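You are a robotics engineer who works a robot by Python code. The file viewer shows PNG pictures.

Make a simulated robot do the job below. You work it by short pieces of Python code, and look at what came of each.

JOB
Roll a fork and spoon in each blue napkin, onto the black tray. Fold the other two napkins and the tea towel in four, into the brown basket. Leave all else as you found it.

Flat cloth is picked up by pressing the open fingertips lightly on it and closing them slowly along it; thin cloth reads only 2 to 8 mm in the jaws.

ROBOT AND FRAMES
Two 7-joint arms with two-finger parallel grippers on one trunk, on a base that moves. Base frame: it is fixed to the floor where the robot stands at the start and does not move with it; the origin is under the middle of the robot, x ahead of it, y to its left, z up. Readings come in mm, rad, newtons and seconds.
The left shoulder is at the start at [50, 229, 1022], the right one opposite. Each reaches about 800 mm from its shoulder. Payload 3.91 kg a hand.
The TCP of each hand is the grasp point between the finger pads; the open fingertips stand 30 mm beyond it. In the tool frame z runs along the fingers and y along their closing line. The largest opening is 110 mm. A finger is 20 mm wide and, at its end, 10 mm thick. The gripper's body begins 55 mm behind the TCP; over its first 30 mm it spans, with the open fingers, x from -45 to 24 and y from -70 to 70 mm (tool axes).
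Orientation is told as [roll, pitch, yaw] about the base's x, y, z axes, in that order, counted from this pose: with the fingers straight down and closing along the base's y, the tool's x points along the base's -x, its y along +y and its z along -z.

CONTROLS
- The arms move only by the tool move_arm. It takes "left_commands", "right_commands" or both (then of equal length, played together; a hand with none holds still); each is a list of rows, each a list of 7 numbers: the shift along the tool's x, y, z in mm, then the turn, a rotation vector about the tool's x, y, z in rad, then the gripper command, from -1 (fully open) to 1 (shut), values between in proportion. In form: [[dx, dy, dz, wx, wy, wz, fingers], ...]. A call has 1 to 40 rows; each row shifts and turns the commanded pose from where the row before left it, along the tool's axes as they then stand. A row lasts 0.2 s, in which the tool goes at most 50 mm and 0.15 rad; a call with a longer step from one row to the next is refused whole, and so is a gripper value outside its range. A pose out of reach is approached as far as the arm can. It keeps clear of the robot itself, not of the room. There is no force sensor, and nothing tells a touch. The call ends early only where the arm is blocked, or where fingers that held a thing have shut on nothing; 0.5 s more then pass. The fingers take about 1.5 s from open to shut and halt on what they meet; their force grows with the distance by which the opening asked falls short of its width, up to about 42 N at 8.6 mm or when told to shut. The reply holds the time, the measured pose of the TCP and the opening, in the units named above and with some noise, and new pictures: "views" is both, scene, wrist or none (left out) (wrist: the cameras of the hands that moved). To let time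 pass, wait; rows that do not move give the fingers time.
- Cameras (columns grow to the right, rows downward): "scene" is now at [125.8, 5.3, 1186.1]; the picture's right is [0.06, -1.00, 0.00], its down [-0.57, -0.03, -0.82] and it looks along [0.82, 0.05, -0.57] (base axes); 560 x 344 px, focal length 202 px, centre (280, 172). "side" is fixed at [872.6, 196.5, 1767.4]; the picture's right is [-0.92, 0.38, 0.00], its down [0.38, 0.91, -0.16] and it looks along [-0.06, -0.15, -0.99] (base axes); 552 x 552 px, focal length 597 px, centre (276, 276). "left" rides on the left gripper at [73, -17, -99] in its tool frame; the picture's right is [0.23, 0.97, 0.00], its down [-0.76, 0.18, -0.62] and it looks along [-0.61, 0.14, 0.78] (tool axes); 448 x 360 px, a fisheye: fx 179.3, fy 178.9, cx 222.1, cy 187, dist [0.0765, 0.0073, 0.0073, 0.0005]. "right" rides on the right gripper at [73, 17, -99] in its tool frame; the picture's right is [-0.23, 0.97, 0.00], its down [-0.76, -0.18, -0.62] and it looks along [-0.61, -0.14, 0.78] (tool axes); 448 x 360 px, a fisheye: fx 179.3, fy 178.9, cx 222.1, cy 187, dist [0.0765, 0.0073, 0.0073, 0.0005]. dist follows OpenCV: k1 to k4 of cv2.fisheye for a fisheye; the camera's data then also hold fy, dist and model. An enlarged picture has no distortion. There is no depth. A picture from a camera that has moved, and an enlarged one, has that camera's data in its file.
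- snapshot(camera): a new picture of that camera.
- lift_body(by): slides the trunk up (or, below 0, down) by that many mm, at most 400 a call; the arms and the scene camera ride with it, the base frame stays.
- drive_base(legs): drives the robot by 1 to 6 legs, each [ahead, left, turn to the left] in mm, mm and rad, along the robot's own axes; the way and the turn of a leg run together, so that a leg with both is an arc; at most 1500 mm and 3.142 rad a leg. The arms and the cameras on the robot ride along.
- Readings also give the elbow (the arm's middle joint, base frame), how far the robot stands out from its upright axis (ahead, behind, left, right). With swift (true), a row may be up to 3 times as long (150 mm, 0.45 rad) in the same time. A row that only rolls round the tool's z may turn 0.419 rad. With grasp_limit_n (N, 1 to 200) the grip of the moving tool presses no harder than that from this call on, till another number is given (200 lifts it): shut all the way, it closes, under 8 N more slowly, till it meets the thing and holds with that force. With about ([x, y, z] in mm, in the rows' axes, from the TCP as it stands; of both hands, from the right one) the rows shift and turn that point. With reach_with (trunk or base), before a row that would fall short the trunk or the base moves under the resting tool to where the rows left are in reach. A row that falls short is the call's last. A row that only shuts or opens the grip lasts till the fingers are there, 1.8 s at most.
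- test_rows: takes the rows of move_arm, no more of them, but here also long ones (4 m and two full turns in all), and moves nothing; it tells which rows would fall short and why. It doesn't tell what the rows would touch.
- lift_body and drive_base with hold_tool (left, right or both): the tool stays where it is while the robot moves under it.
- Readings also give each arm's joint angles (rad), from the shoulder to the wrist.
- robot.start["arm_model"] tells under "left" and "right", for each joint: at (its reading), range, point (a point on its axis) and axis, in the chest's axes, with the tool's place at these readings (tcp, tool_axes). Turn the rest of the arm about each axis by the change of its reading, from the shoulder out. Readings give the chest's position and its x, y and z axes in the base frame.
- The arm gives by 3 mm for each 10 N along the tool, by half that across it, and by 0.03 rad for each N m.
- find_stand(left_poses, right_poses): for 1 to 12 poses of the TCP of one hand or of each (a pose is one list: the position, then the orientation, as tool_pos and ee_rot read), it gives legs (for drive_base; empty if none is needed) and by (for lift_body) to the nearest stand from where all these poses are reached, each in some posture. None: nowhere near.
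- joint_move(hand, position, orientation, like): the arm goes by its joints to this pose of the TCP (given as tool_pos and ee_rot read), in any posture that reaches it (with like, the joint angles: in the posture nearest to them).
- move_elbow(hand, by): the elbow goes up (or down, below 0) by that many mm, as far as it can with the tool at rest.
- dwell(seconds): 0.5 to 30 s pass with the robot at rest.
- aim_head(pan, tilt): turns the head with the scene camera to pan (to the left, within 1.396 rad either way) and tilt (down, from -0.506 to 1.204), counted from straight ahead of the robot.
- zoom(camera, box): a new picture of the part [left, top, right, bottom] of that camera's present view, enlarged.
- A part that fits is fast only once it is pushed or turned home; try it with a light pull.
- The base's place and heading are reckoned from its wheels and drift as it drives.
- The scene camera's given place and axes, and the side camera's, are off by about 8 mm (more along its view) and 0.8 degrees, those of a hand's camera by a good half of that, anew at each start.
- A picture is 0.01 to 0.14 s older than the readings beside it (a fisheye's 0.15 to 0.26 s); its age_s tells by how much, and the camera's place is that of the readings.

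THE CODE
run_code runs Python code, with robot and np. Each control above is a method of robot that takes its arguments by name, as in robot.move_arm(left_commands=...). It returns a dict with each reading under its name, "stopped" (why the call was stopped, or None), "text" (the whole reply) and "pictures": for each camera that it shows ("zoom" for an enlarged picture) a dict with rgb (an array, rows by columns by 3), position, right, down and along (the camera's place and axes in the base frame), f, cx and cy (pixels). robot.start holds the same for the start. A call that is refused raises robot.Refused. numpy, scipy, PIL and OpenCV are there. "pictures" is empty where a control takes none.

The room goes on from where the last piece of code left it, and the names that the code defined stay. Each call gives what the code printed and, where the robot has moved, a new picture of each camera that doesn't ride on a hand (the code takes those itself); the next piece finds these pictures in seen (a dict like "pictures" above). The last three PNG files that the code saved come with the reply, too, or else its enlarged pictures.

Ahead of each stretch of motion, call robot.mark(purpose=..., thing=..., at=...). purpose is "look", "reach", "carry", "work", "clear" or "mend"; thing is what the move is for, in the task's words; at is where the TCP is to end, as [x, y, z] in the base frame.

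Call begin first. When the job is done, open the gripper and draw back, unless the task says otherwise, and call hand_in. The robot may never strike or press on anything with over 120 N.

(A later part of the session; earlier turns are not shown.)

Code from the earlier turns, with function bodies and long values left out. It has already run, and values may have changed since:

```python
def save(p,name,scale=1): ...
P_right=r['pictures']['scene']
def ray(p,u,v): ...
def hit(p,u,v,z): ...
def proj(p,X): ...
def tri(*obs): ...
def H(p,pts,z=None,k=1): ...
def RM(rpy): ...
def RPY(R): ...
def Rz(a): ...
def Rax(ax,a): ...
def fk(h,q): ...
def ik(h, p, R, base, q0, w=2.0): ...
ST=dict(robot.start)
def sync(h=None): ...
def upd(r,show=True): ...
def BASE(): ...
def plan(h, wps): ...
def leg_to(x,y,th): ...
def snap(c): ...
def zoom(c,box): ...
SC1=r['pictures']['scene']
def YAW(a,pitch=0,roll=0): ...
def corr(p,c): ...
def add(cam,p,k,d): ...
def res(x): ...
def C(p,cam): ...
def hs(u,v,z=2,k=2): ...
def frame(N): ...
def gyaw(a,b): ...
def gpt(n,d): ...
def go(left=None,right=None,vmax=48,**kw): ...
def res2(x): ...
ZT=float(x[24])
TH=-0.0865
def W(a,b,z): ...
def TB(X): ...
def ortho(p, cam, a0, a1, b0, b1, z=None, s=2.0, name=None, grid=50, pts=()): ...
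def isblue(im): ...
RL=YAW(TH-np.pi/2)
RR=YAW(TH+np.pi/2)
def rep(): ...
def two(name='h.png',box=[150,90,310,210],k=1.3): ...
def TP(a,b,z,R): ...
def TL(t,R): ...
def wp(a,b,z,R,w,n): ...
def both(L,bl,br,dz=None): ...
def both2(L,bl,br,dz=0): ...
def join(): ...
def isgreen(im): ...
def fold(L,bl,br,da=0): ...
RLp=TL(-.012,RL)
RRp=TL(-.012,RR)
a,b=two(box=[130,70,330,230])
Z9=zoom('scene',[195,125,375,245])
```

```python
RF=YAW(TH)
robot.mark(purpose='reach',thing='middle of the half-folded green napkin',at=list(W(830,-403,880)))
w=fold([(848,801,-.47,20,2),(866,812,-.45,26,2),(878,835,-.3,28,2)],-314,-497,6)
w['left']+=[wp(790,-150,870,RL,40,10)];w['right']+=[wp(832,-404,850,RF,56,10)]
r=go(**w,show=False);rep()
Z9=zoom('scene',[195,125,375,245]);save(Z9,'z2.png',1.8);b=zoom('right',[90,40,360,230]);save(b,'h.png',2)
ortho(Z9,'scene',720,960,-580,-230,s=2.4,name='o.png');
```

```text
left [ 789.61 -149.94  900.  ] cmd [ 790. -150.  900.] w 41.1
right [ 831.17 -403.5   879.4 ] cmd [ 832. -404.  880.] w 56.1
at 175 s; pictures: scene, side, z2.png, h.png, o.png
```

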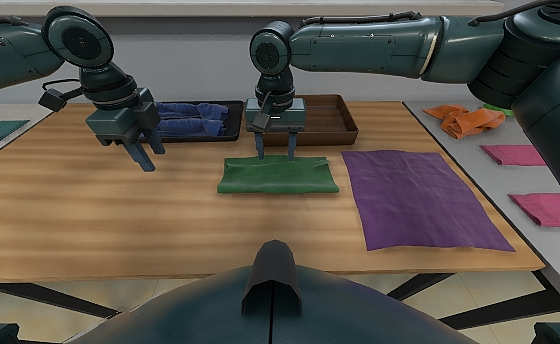

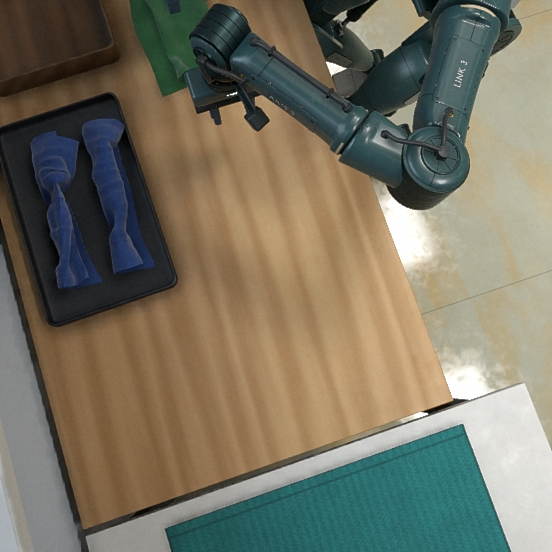

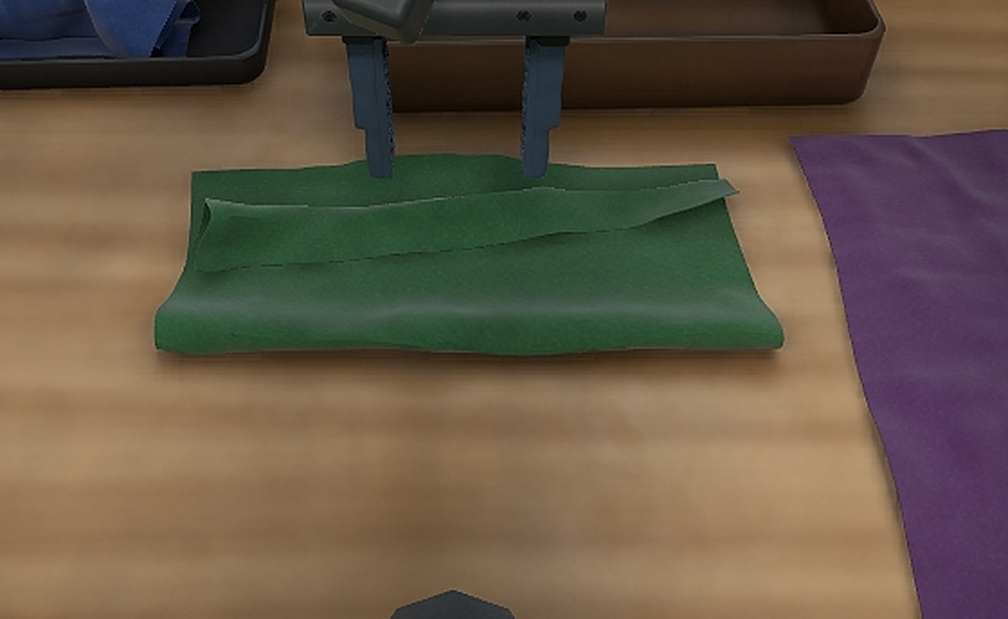

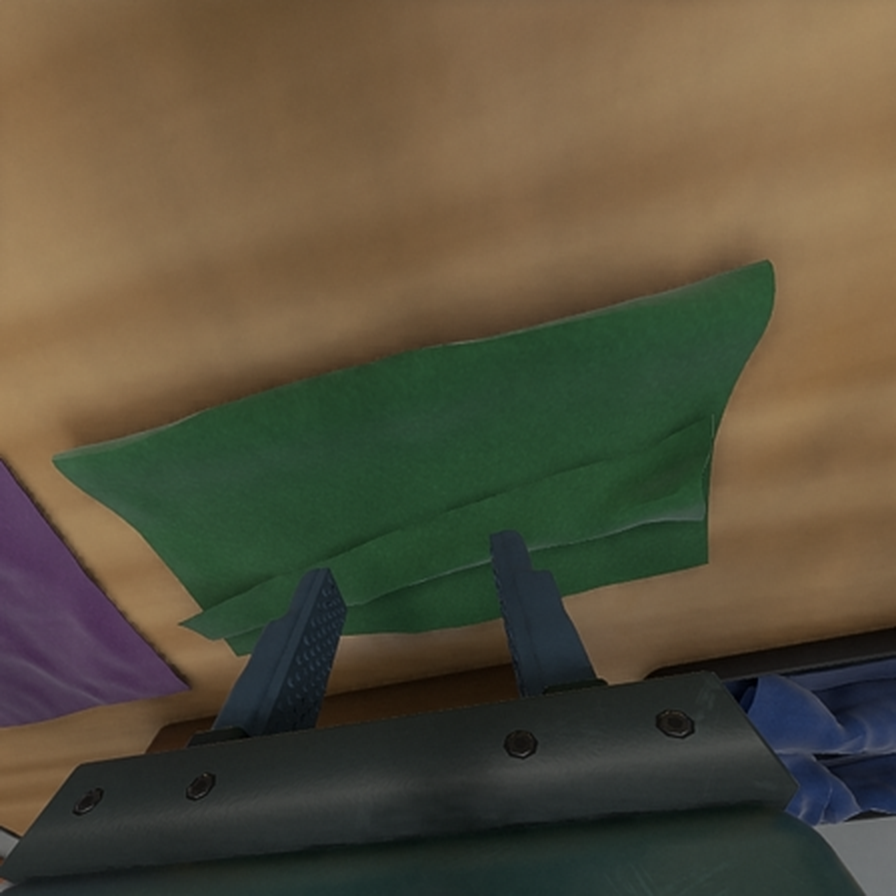

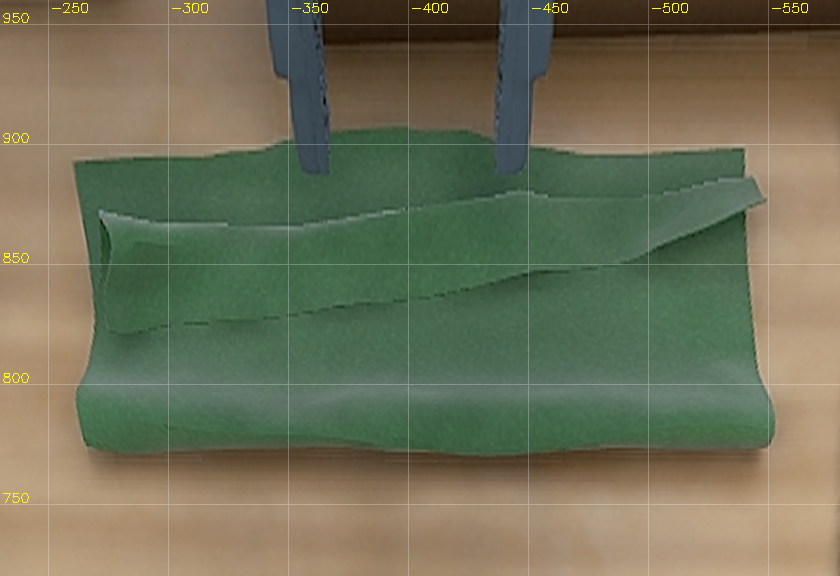

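```python
robot.mark(purpose='mend',thing='green napkin: brush the hem flat',at=list(W(885,-337,825)))
r=go(right=[wp(808,-337,812,RF,90,3),wp(808,-337,786,RF,90,3),wp(835,-337,785.5,RF,90,3),wp(875,-337,787,RF,90,4),wp(897,-337,792,RF,90,2),wp(895,-345,825,RF,90,2)],show=False);rep()
Z9=zoom('scene',[195,125,375,245]);save(Z9,'z2.png',1.8);b=zoom('right',[60,20,360,230]);save(b,'h.png',2)
```

```text
left [ 789.83 -150.23  899.9 ] cmd [ 790. -150.  900.] w 41.1
right [ 894.8  -344.38  854.6 ] cmd [ 895. -345.  855.] w 89.8
at 178 s; pictures: scene, side, z2.png, h.png
```

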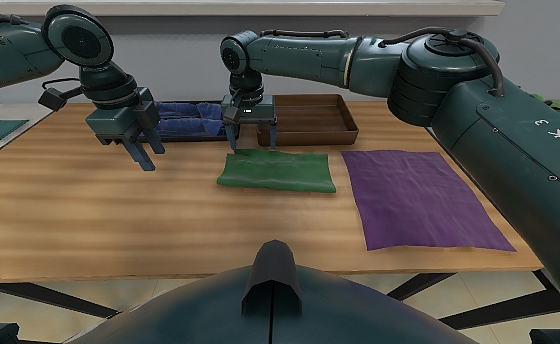

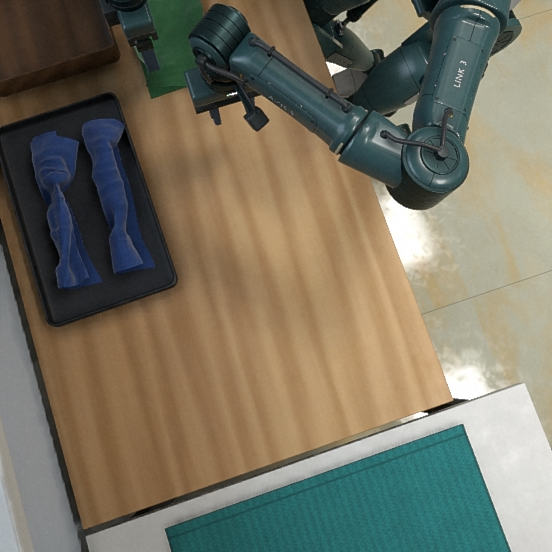

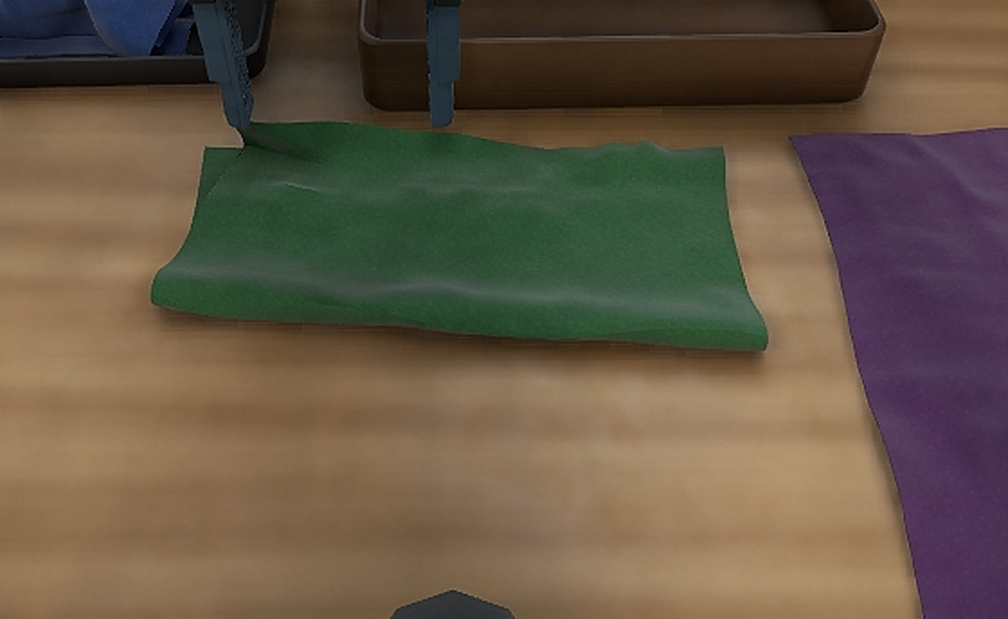

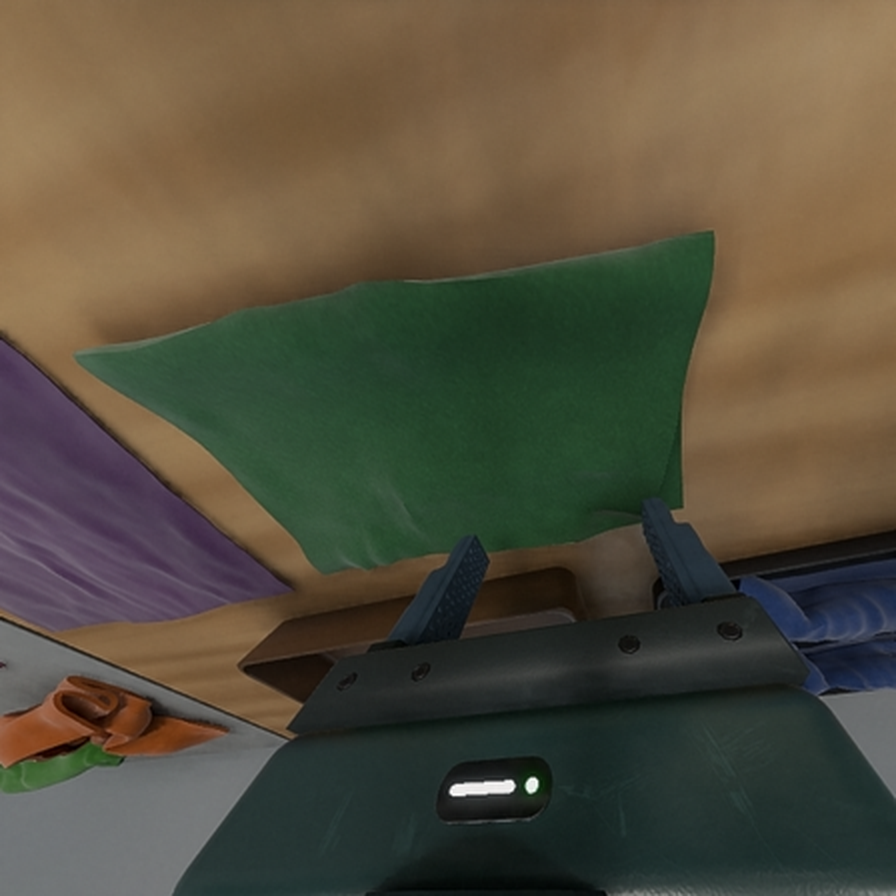

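```python
robot.mark(purpose='reach',thing='middle of the half-folded green napkin',at=list(W(845,-403,812)))
RG=YAW(TH-0.06)
r=go(right=[wp(897,-350,845,RF,80,1),wp(848,-402,842,RG,60,3)],show=False);rep()
Z9=zoom('scene',[195,125,375,245]);save(Z9,'z2.png',1.8);b=zoom('right',[70,40,360,240]);save(b,'h.png',2)
ortho(b,'right',740,960,-580,-230,s=2.4,name='o.png');
```

```text
left [ 789.91 -149.92  899.8 ] cmd [ 790. -150.  900.] w 41.1
right [ 847.49 -401.89  871.3 ] cmd [ 848. -402.  872.] w 59.8
at 180 s; pictures: scene, side, z2.png, h.png, o.png
```

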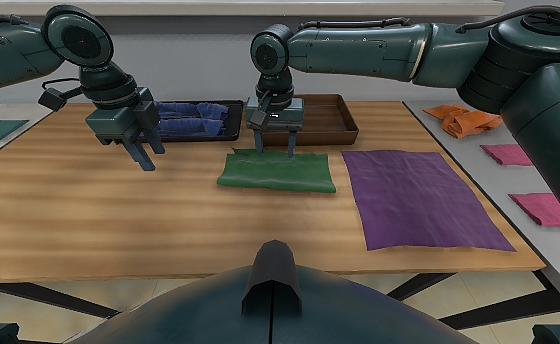

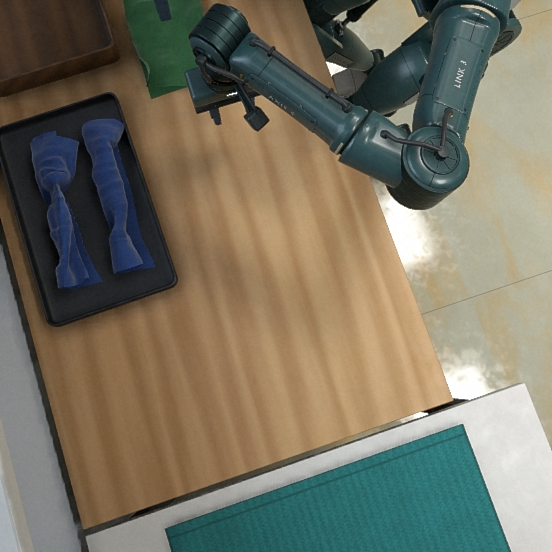

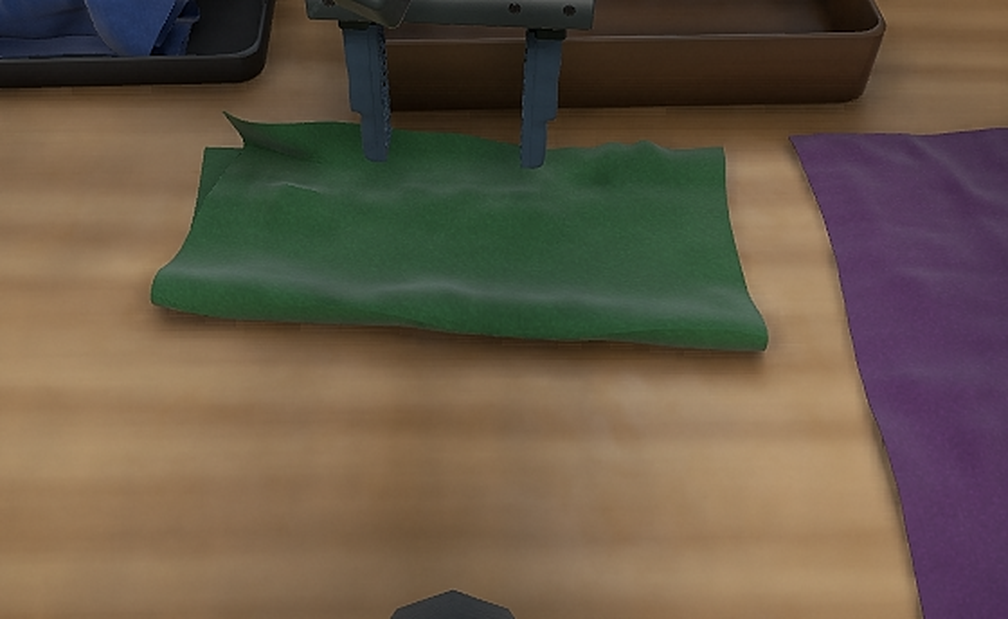

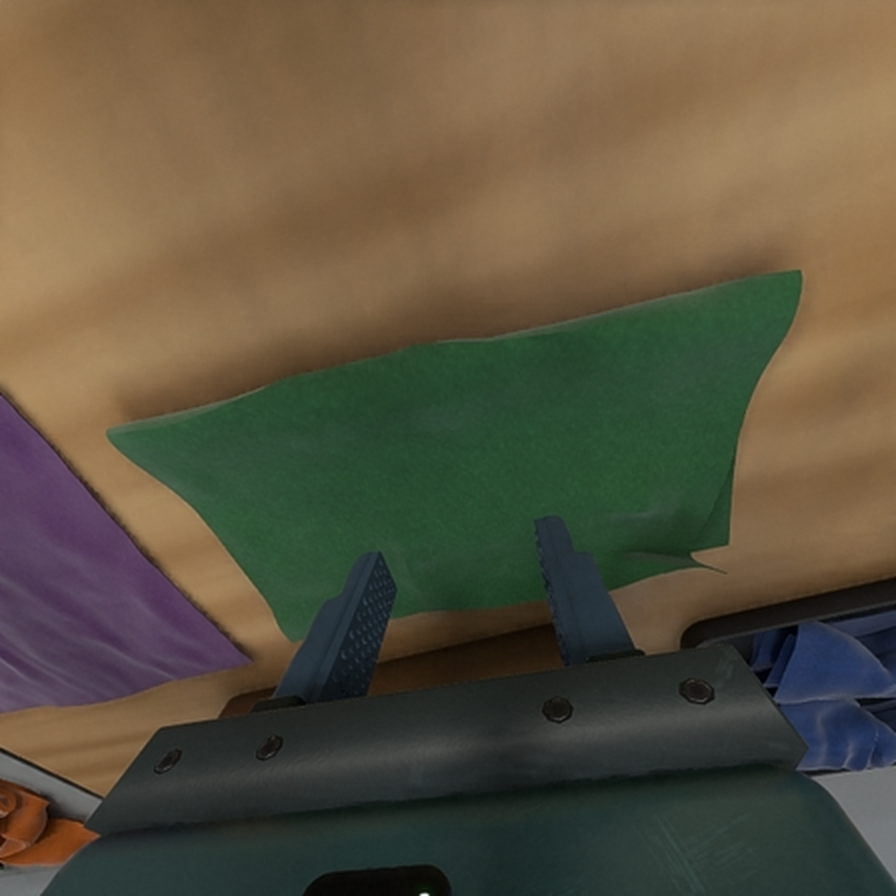

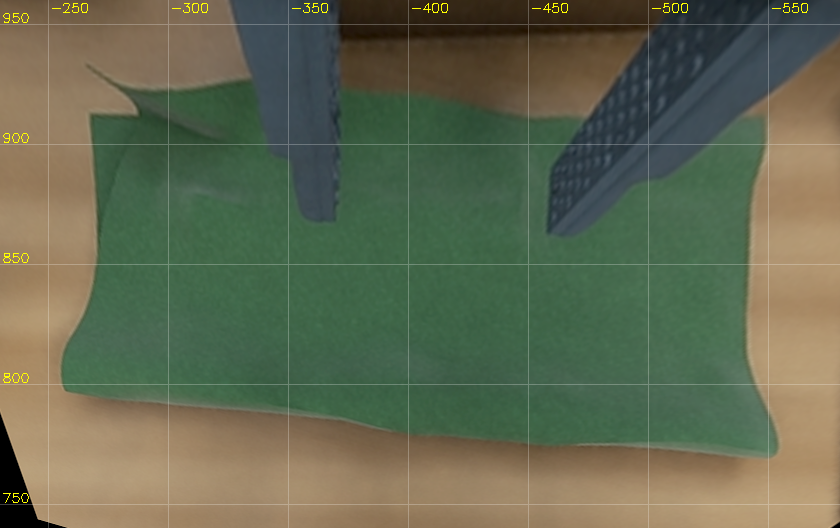

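```python
r=go(right=[(W(846,-405,822),RG,60,2),(W(846,-405,809.6),None,60,3)],show=False);rep()
robot.mark(purpose='work',thing='fold green napkin in four',at=list(W(846,-405,960)))
r=go(right=[(None,None,0,12),(None,None,0,1)],show=False);rep()
Z9=zoom('scene',[195,125,375,245]);save(Z9,'z2.png',1.8);b=zoom('right',[110,40,340,230]);save(b,'h.png',2)
```

```text
left [ 789.43 -150.26  900.1 ] cmd [ 790. -150.  900.] w 41.1
right [ 845.74 -404.85  813.5 ] cmd [ 846.  -405.   809.6] w 59.8
left [ 789.32 -150.17  900.3 ] cmd [ 790. -150.  900.] w 41.1
right [ 846.06 -403.92  813.5 ] cmd [ 846.  -405.   809.6] w 2.7
at 186 s; pictures: scene, side, z2.png, h.png
```

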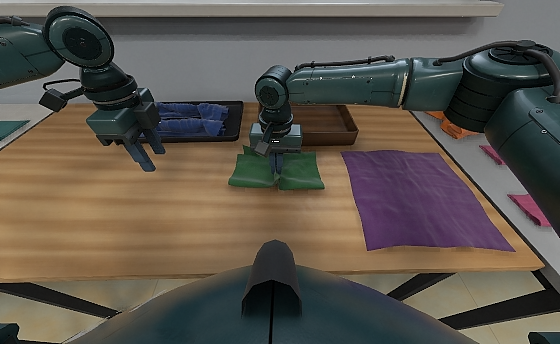

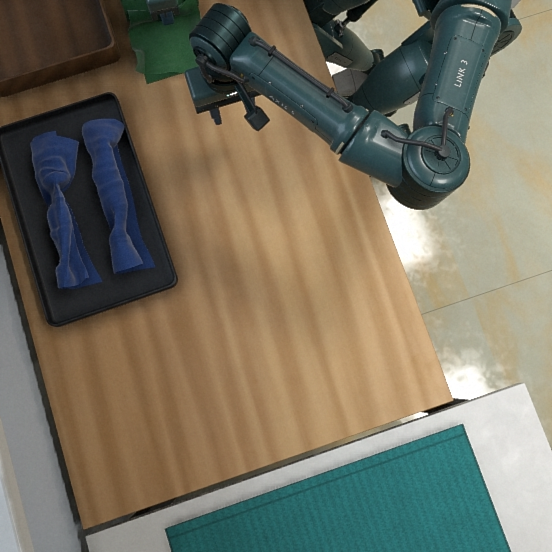

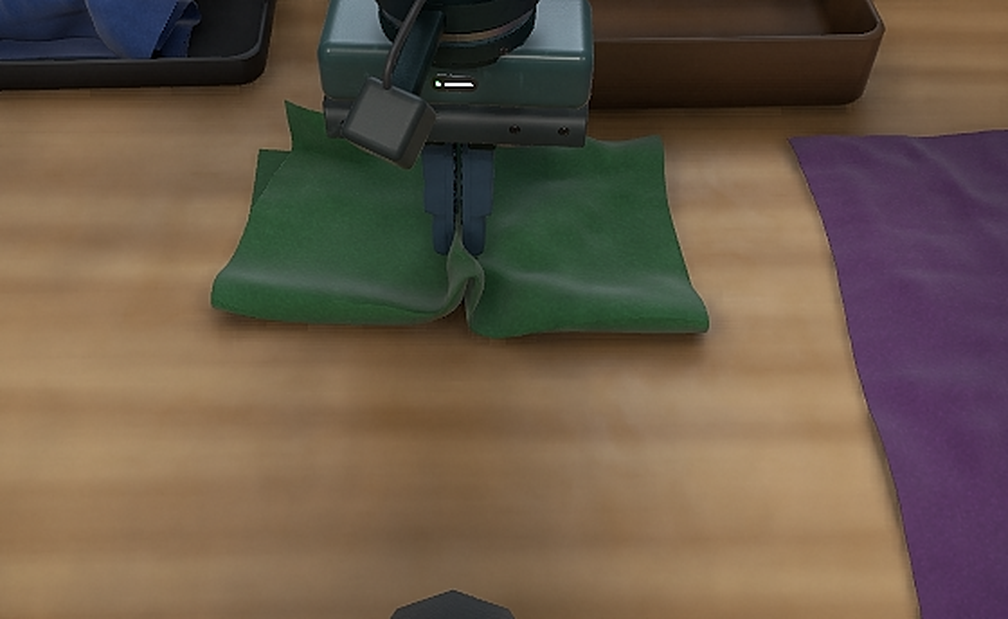

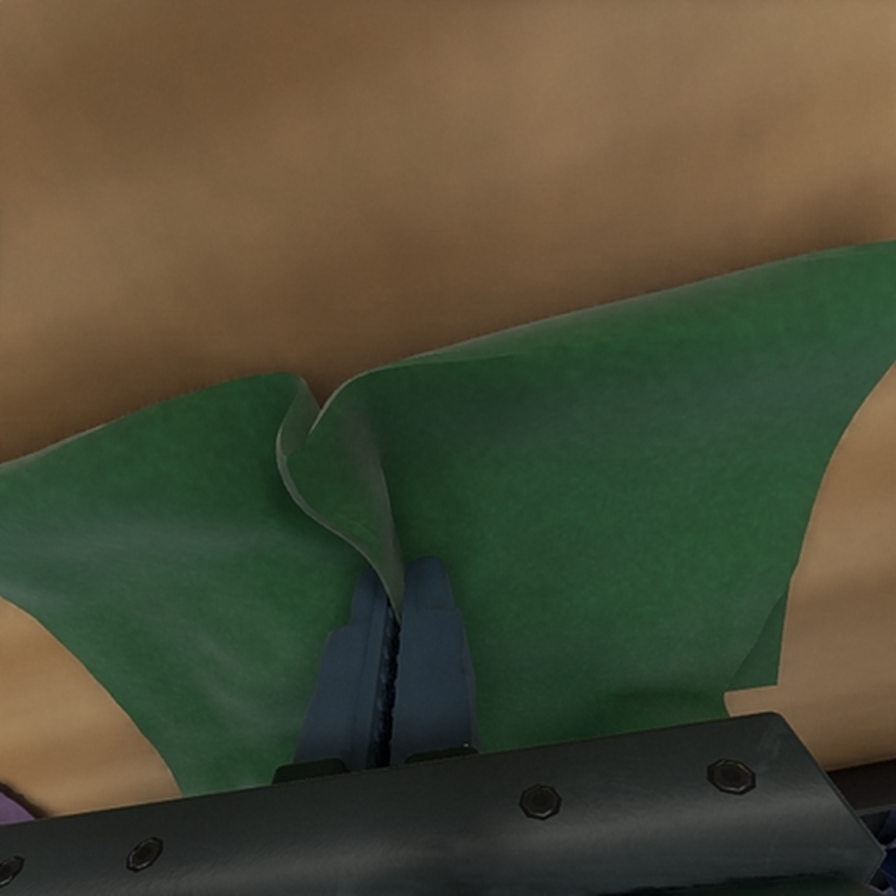

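```python
r=go(right=[wp(846,-405,815,RG,0,3),wp(846,-412,880,RG,0,4),wp(850,-440,925,YAW(TH+0.3),0,4)],show=False);rep()
Z9=zoom('scene',[195,45,375,185]);save(Z9,'z2.png',1.8);a=zoom('left',[120,150,360,330]);save(snap('left'),'l.png',2);b=zoom('right',[110,40,340,230]);save(b,'h.png',1.6)
```

```text
left [ 789.84 -150.33  900.  ] cmd [ 790. -150.  900.] w 41.1
right [ 849.72 -440.34  954.6 ] cmd [ 850. -440.  955.] w 2.7
at 190 s; pictures: scene, side, z2.png, l.png, h.png
```

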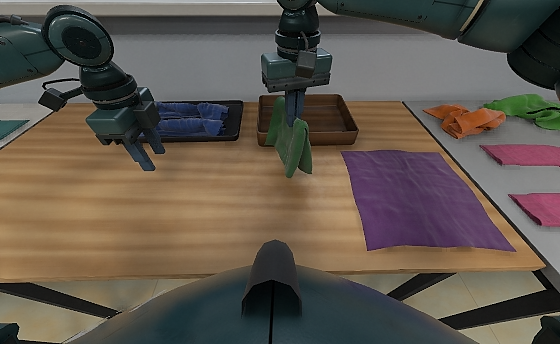

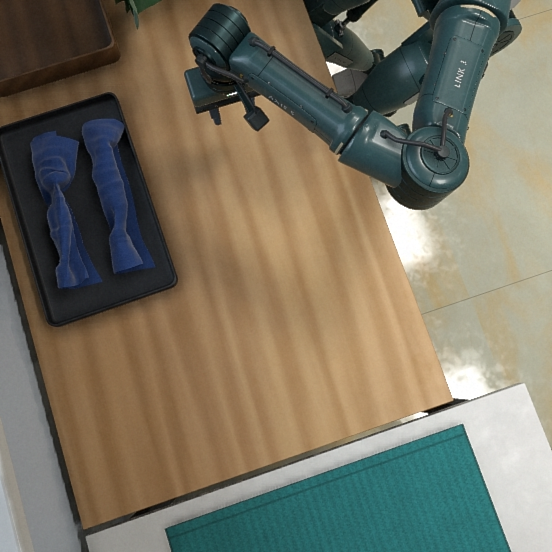

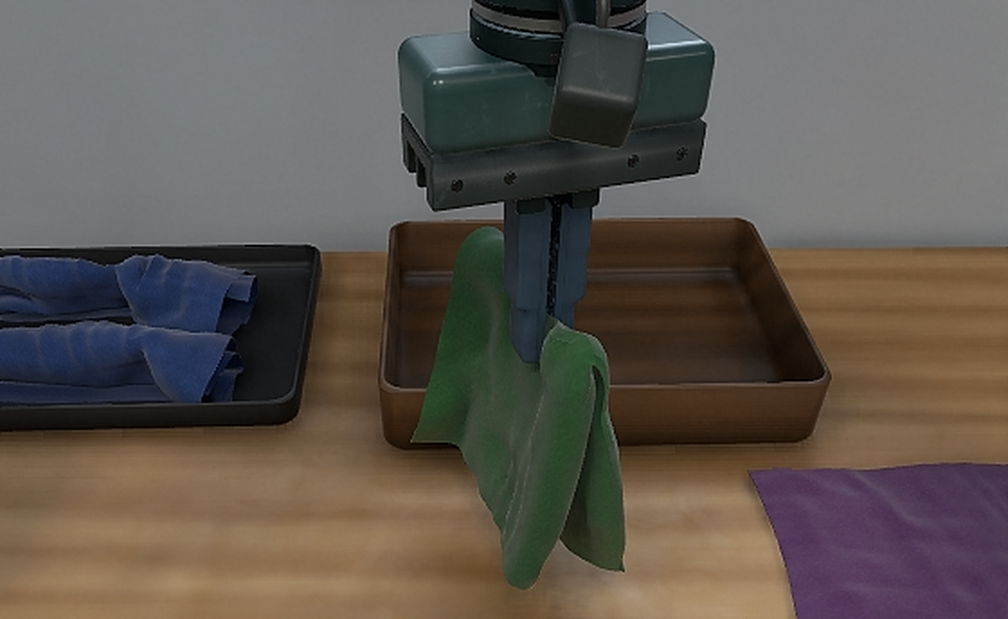

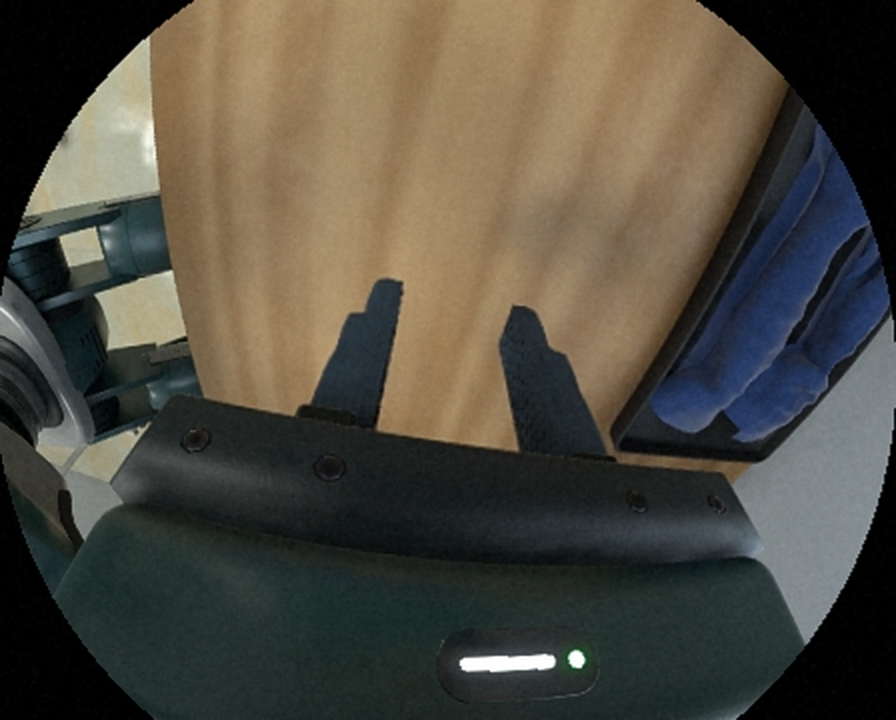

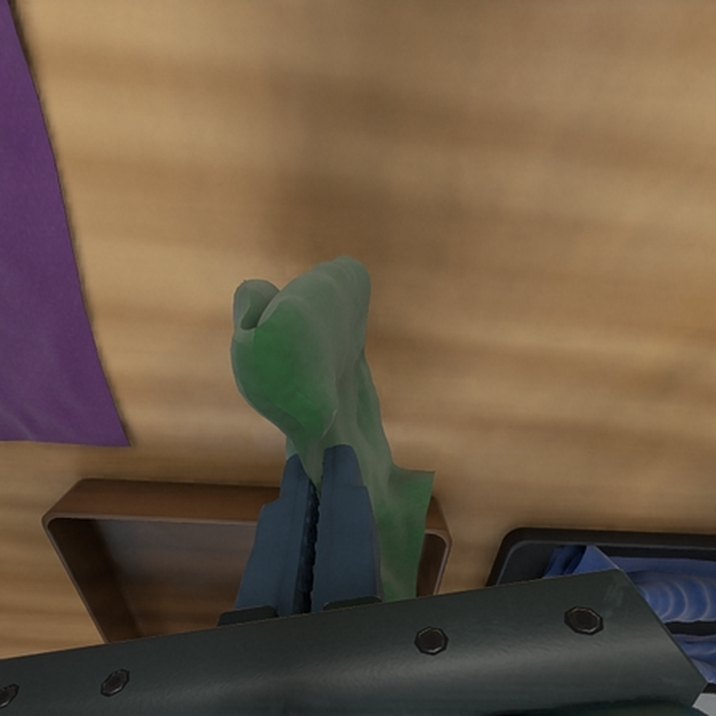

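```python
robot.mark(purpose='carry',thing='green napkin into the brown basket',at=list(W(997,-557,828)))
w=[wp(930,-510,968,TL(.25,YAW(TH+1.0)),0,5),wp(1040,-557,962,TL(.6,RR),0,5),wp(1118,-557,925,TL(.75,RR),0,4)]
go(right=w,test=True);r=go(right=w,show=False);rep()
Z9=zoom('scene',[235,45,385,165]);save(Z9,'z2.png',1.8);b=zoom('right',[90,60,340,250]);save(b,'h.png',1.6)
```

```text
right_commands 15 max step 24.4 0.133
every row is in reach
left [ 789.84 -150.33  899.9 ] cmd [ 790. -150.  900.] w 41.1
right [1097.04 -557.21  946.2 ] cmd [1097.55 -557.    946.95] w 2.7
at 195 s; pictures: scene, side, z2.png, h.png
```

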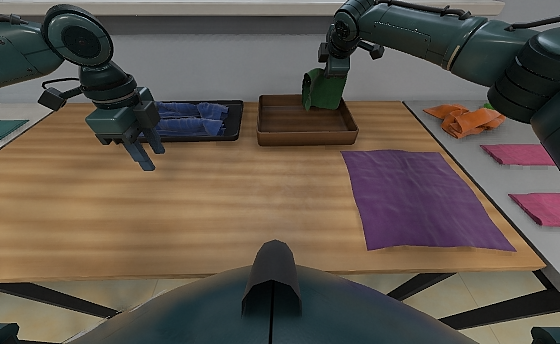

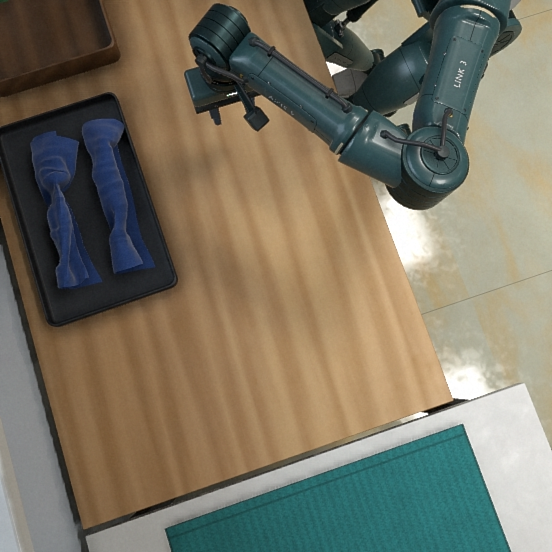

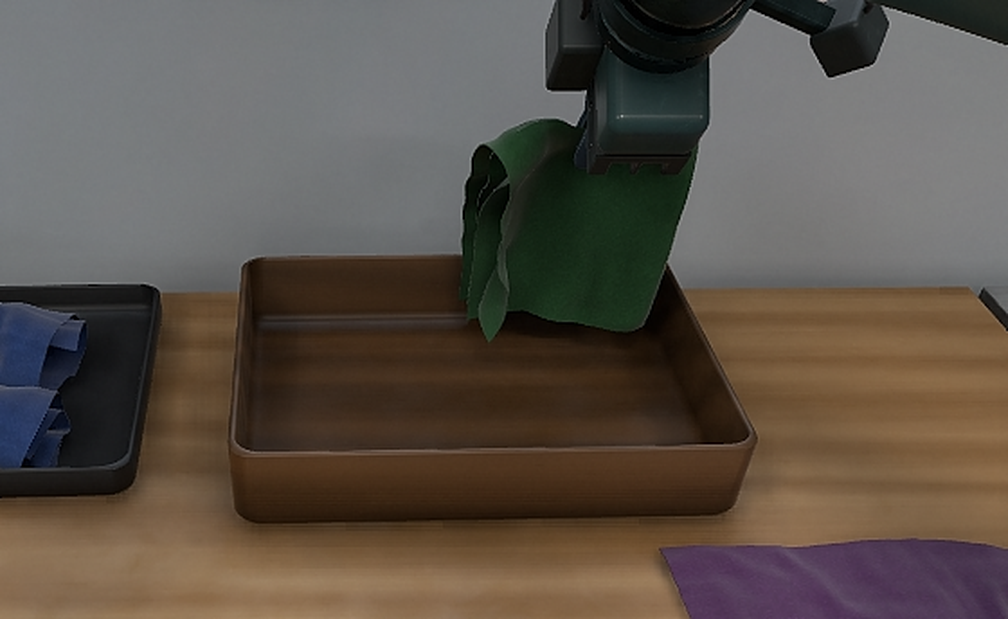

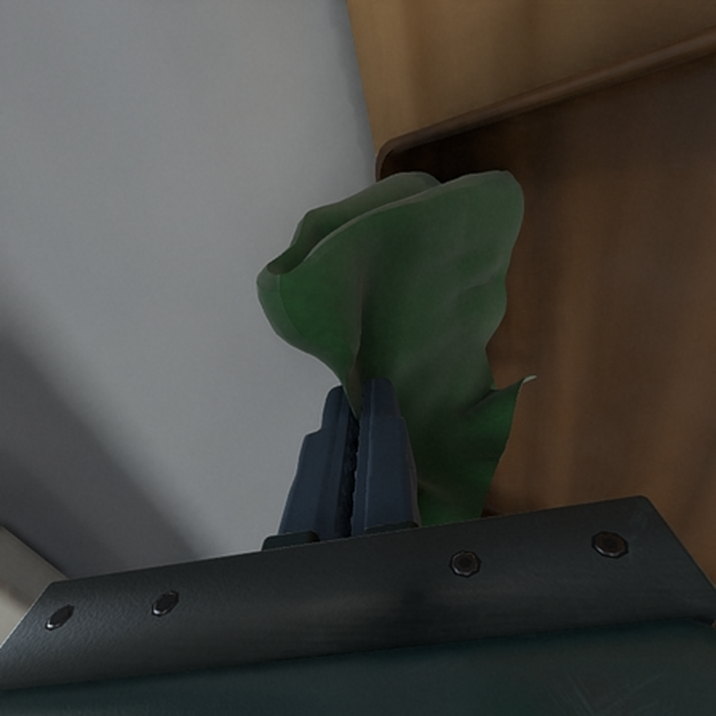

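```python
w=[wp(1114,-556,900,TL(.75,RR),0,2),wp(1085,-555,878,TL(.72,RR),0,2),wp(1042,-555,842,TL(.6,RR),0,3),wp(1012,-555,801,TL(.47,RR),0,4)]
r=go(right=w,show=False);rep()
Z9=zoom('scene',[245,70,375,160]);save(Z9,'z2.png',1.6);b=zoom('right',[70,40,340,240]);save({'rgb':255*(b['rgb']/255.)**.6},'h.png',1.8)
```

```text
left [ 789.83 -150.23  900.  ] cmd [ 790. -150.  900.] w 41.1
right [ 998.17 -554.84  827.7 ] cmd [ 998.41 -555.    827.75] w 2.7
at 198 s; pictures: scene, side, z2.png, h.png
```

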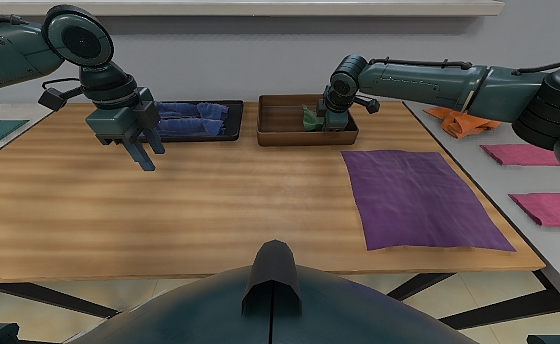

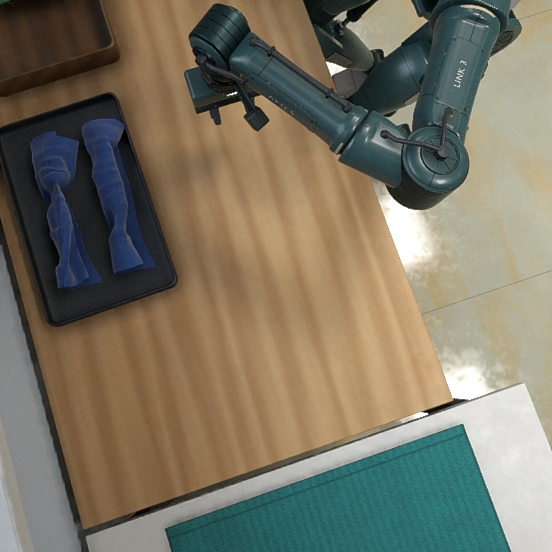

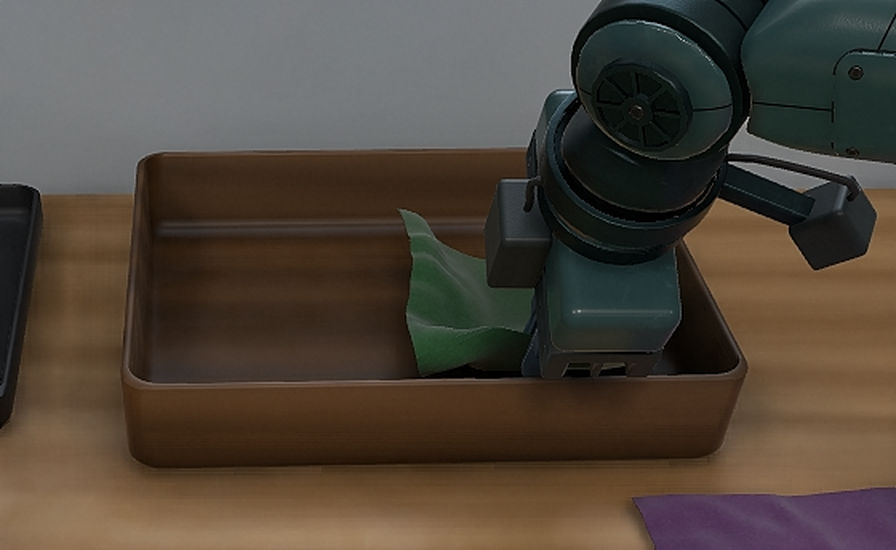

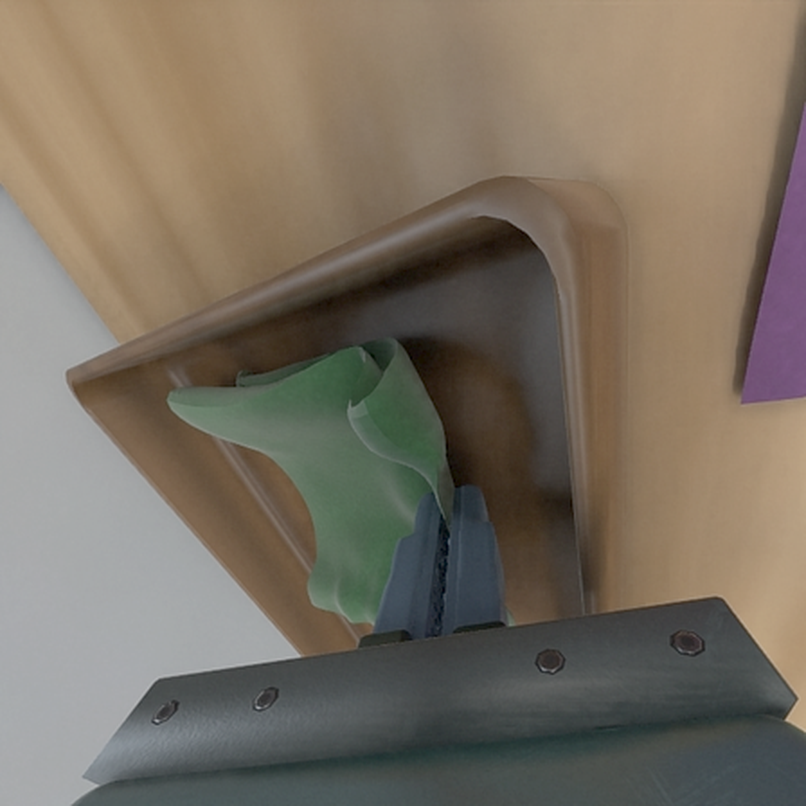

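```python
robot.mark(purpose='clear',thing='green napkin in the brown basket',at=list(W(930,-640,930)))
w=[wp(1012,-555,803,TL(.45,RR),24,3),wp(996,-555,818,TL(.35,RR),28,2),wp(985,-565,865,TL(.25,RR),28,2),wp(965,-640,900,TL(.1,RR),36,3)]
r=go(right=w,show=False);rep()
Z9=zoom('scene',[245,70,375,160]);save(Z9,'z2.png',1.6);b=zoom('right',[70,100,260,250]);save({'rgb':255*(b['rgb']/255.)**.6},'h.png',1.8)
ortho(Z9,'scene',930,1200,-660,-330,z=790,s=2.4,name='o.png');
```

```text
left [ 789.81 -150.03  899.8 ] cmd [ 790. -150.  900.] w 41.1
right [ 961.27 -639.85  929.9 ] cmd [ 962.   -640.    929.85] w 36.0
at 200 s; pictures: scene, side, z2.png, h.png, o.png
```

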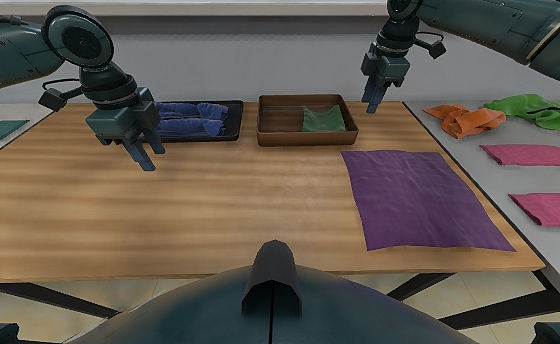

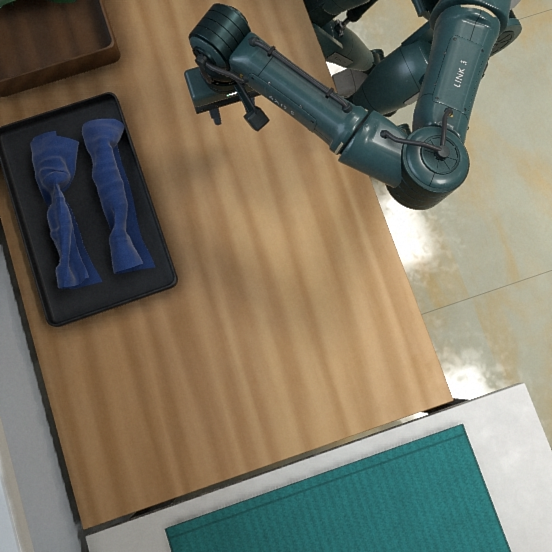

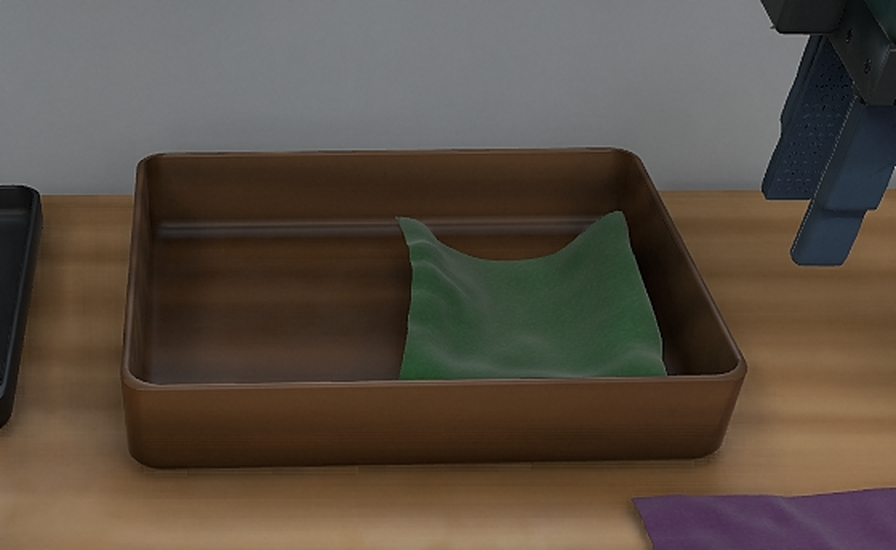

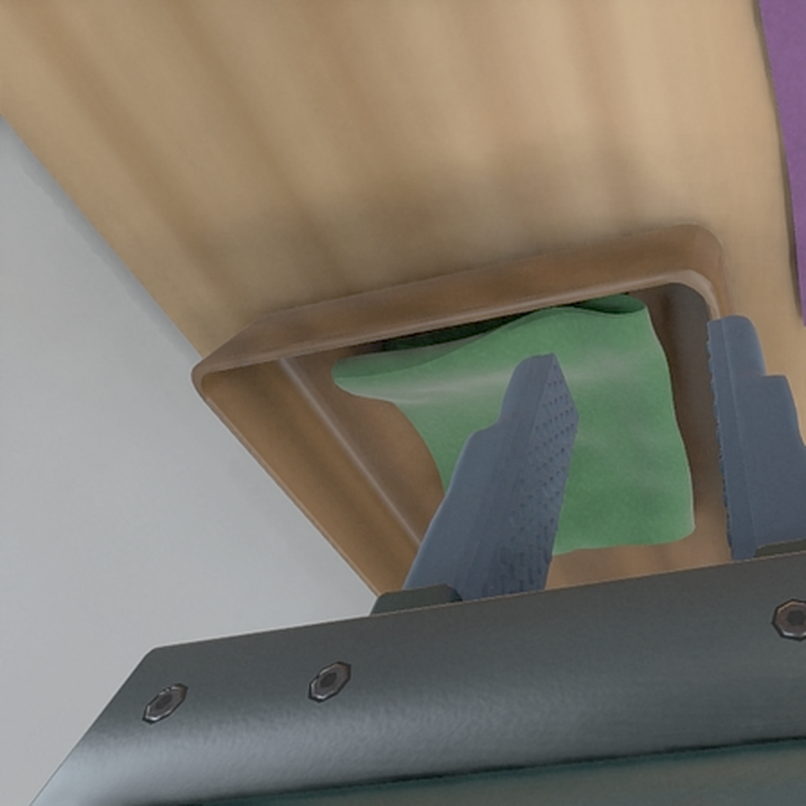

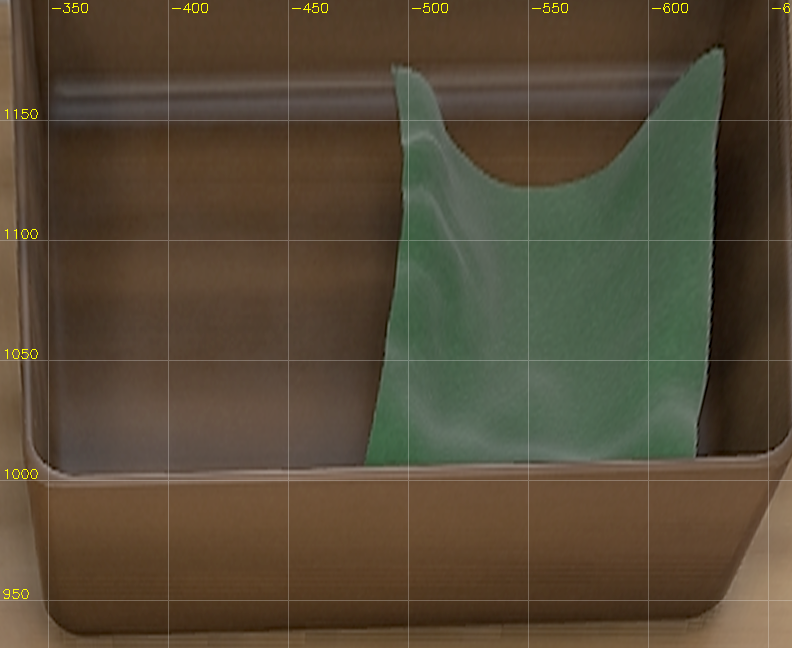

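```python
Pr=C(P_right,'scene');S1c=C(SC1,'scene')
for n,(p,u,v,z) in dict(leg1=(Pr,640/2,490/2,0),leg2=(Pr,679/2,496/2,0),leg1b=(S1c,524/2,500/2,0),leg2b=(S1c,558/2,485/2,0),greyfar=(S1c,590/2,306/2,0)).items(): print(n,TB(hit(p,u,v,z)))
for z in(750,765,782): print(z,'grey corner',TB(hit(S1c,583/2,284/2,z)),'right end',TB(hit(Pr,921/2,206/2,z)),'towel',TB(hit(Pr,716/2,217/2,z)),TB(hit(Pr,818/2,230/2,z)))
```

```text
leg1 [ 646.64 -848.52    0.  ]
leg2 [ 547.13 -935.17    0.  ]
leg1b [ 660.71 -848.68    0.  ]
leg2b [ 556.78 -927.57    0.  ]
greyfar [  578.49 -2323.75     0.  ]
750 grey corner [ 497.89 -974.09  750.  ] right end [  544.23 -2411.81   750.  ] towel [  990.75 -1552.27   750.  ] [  662.8  -1690.57   750.  ]
765 grey corner [ 494.63 -940.4   765.  ] right end [  528.89 -2330.1    765.  ] towel [  959.89 -1500.44   765.  ] [  643.34 -1633.93   765.  ]
782 grey corner [ 490.94 -902.22  782.  ] right end [  511.51 -2237.51   782.  ] towel [  924.92 -1441.7    782.  ] [  621.29 -1569.75   782.  ]
at 200 s; pictures: none, as the robot has not moved
```

```python
robot.mark(purpose='reach',thing='near edge of purple napkin',at=list(W(662,-715,856)))
t=W(362,-660,0);r=robot.drive_base(legs=[leg_to(t[0],t[1],TH)]);upd(r,False);sync();rep();print(BASE(),r['stopped'])
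Z8=zoom('scene',[130,70,470,280]);save(Z8,'z2.png',2.2)
im=ortho(Z8,'scene',590,1220,-920,-320,s=1.6,name='o.png')
def ispurple(im): im=im.astype(int);return (im[...,2]>im[...,1]+12)&(im[...,0]>im[...,1]+5)
m=ispurple(im);m[:int((1220-935)*1.6)]=False
for bb in(-590,-625,-700,-808,-845): i=np.where(m[:,int((-320-bb)*1.6)])[0];print(bb,1220-(i.max()+1)/1.6,1220-i.min()/1.6)
for aa in(660,780,900): i=np.where(m[int((1220-aa)*1.6),:int(570*1.6)])[0];print(aa,-320-i.min()/1.6,-320-(i.max()+1)/1.6)
```

```text
left [ 784.27 -409.07  899.6 ] cmd [ 784.27 -409.07  899.6 ] w 41.1
right [ 957.01 -898.58  929.1 ] cmd [ 957.01 -898.58  929.1 ] w 36.0
(306.9, -687.3, -0.087, 1023.8) None
-590 640.0 920.625
-625 646.25 923.125
-700 646.25 928.125
-808 643.125 918.125
-845 637.5 918.125
660 -583.125 -860.0
780 -588.75 -870.625
900 -590.625 -866.875
at 203 s; pictures: scene, side, z2.png, o.png
```

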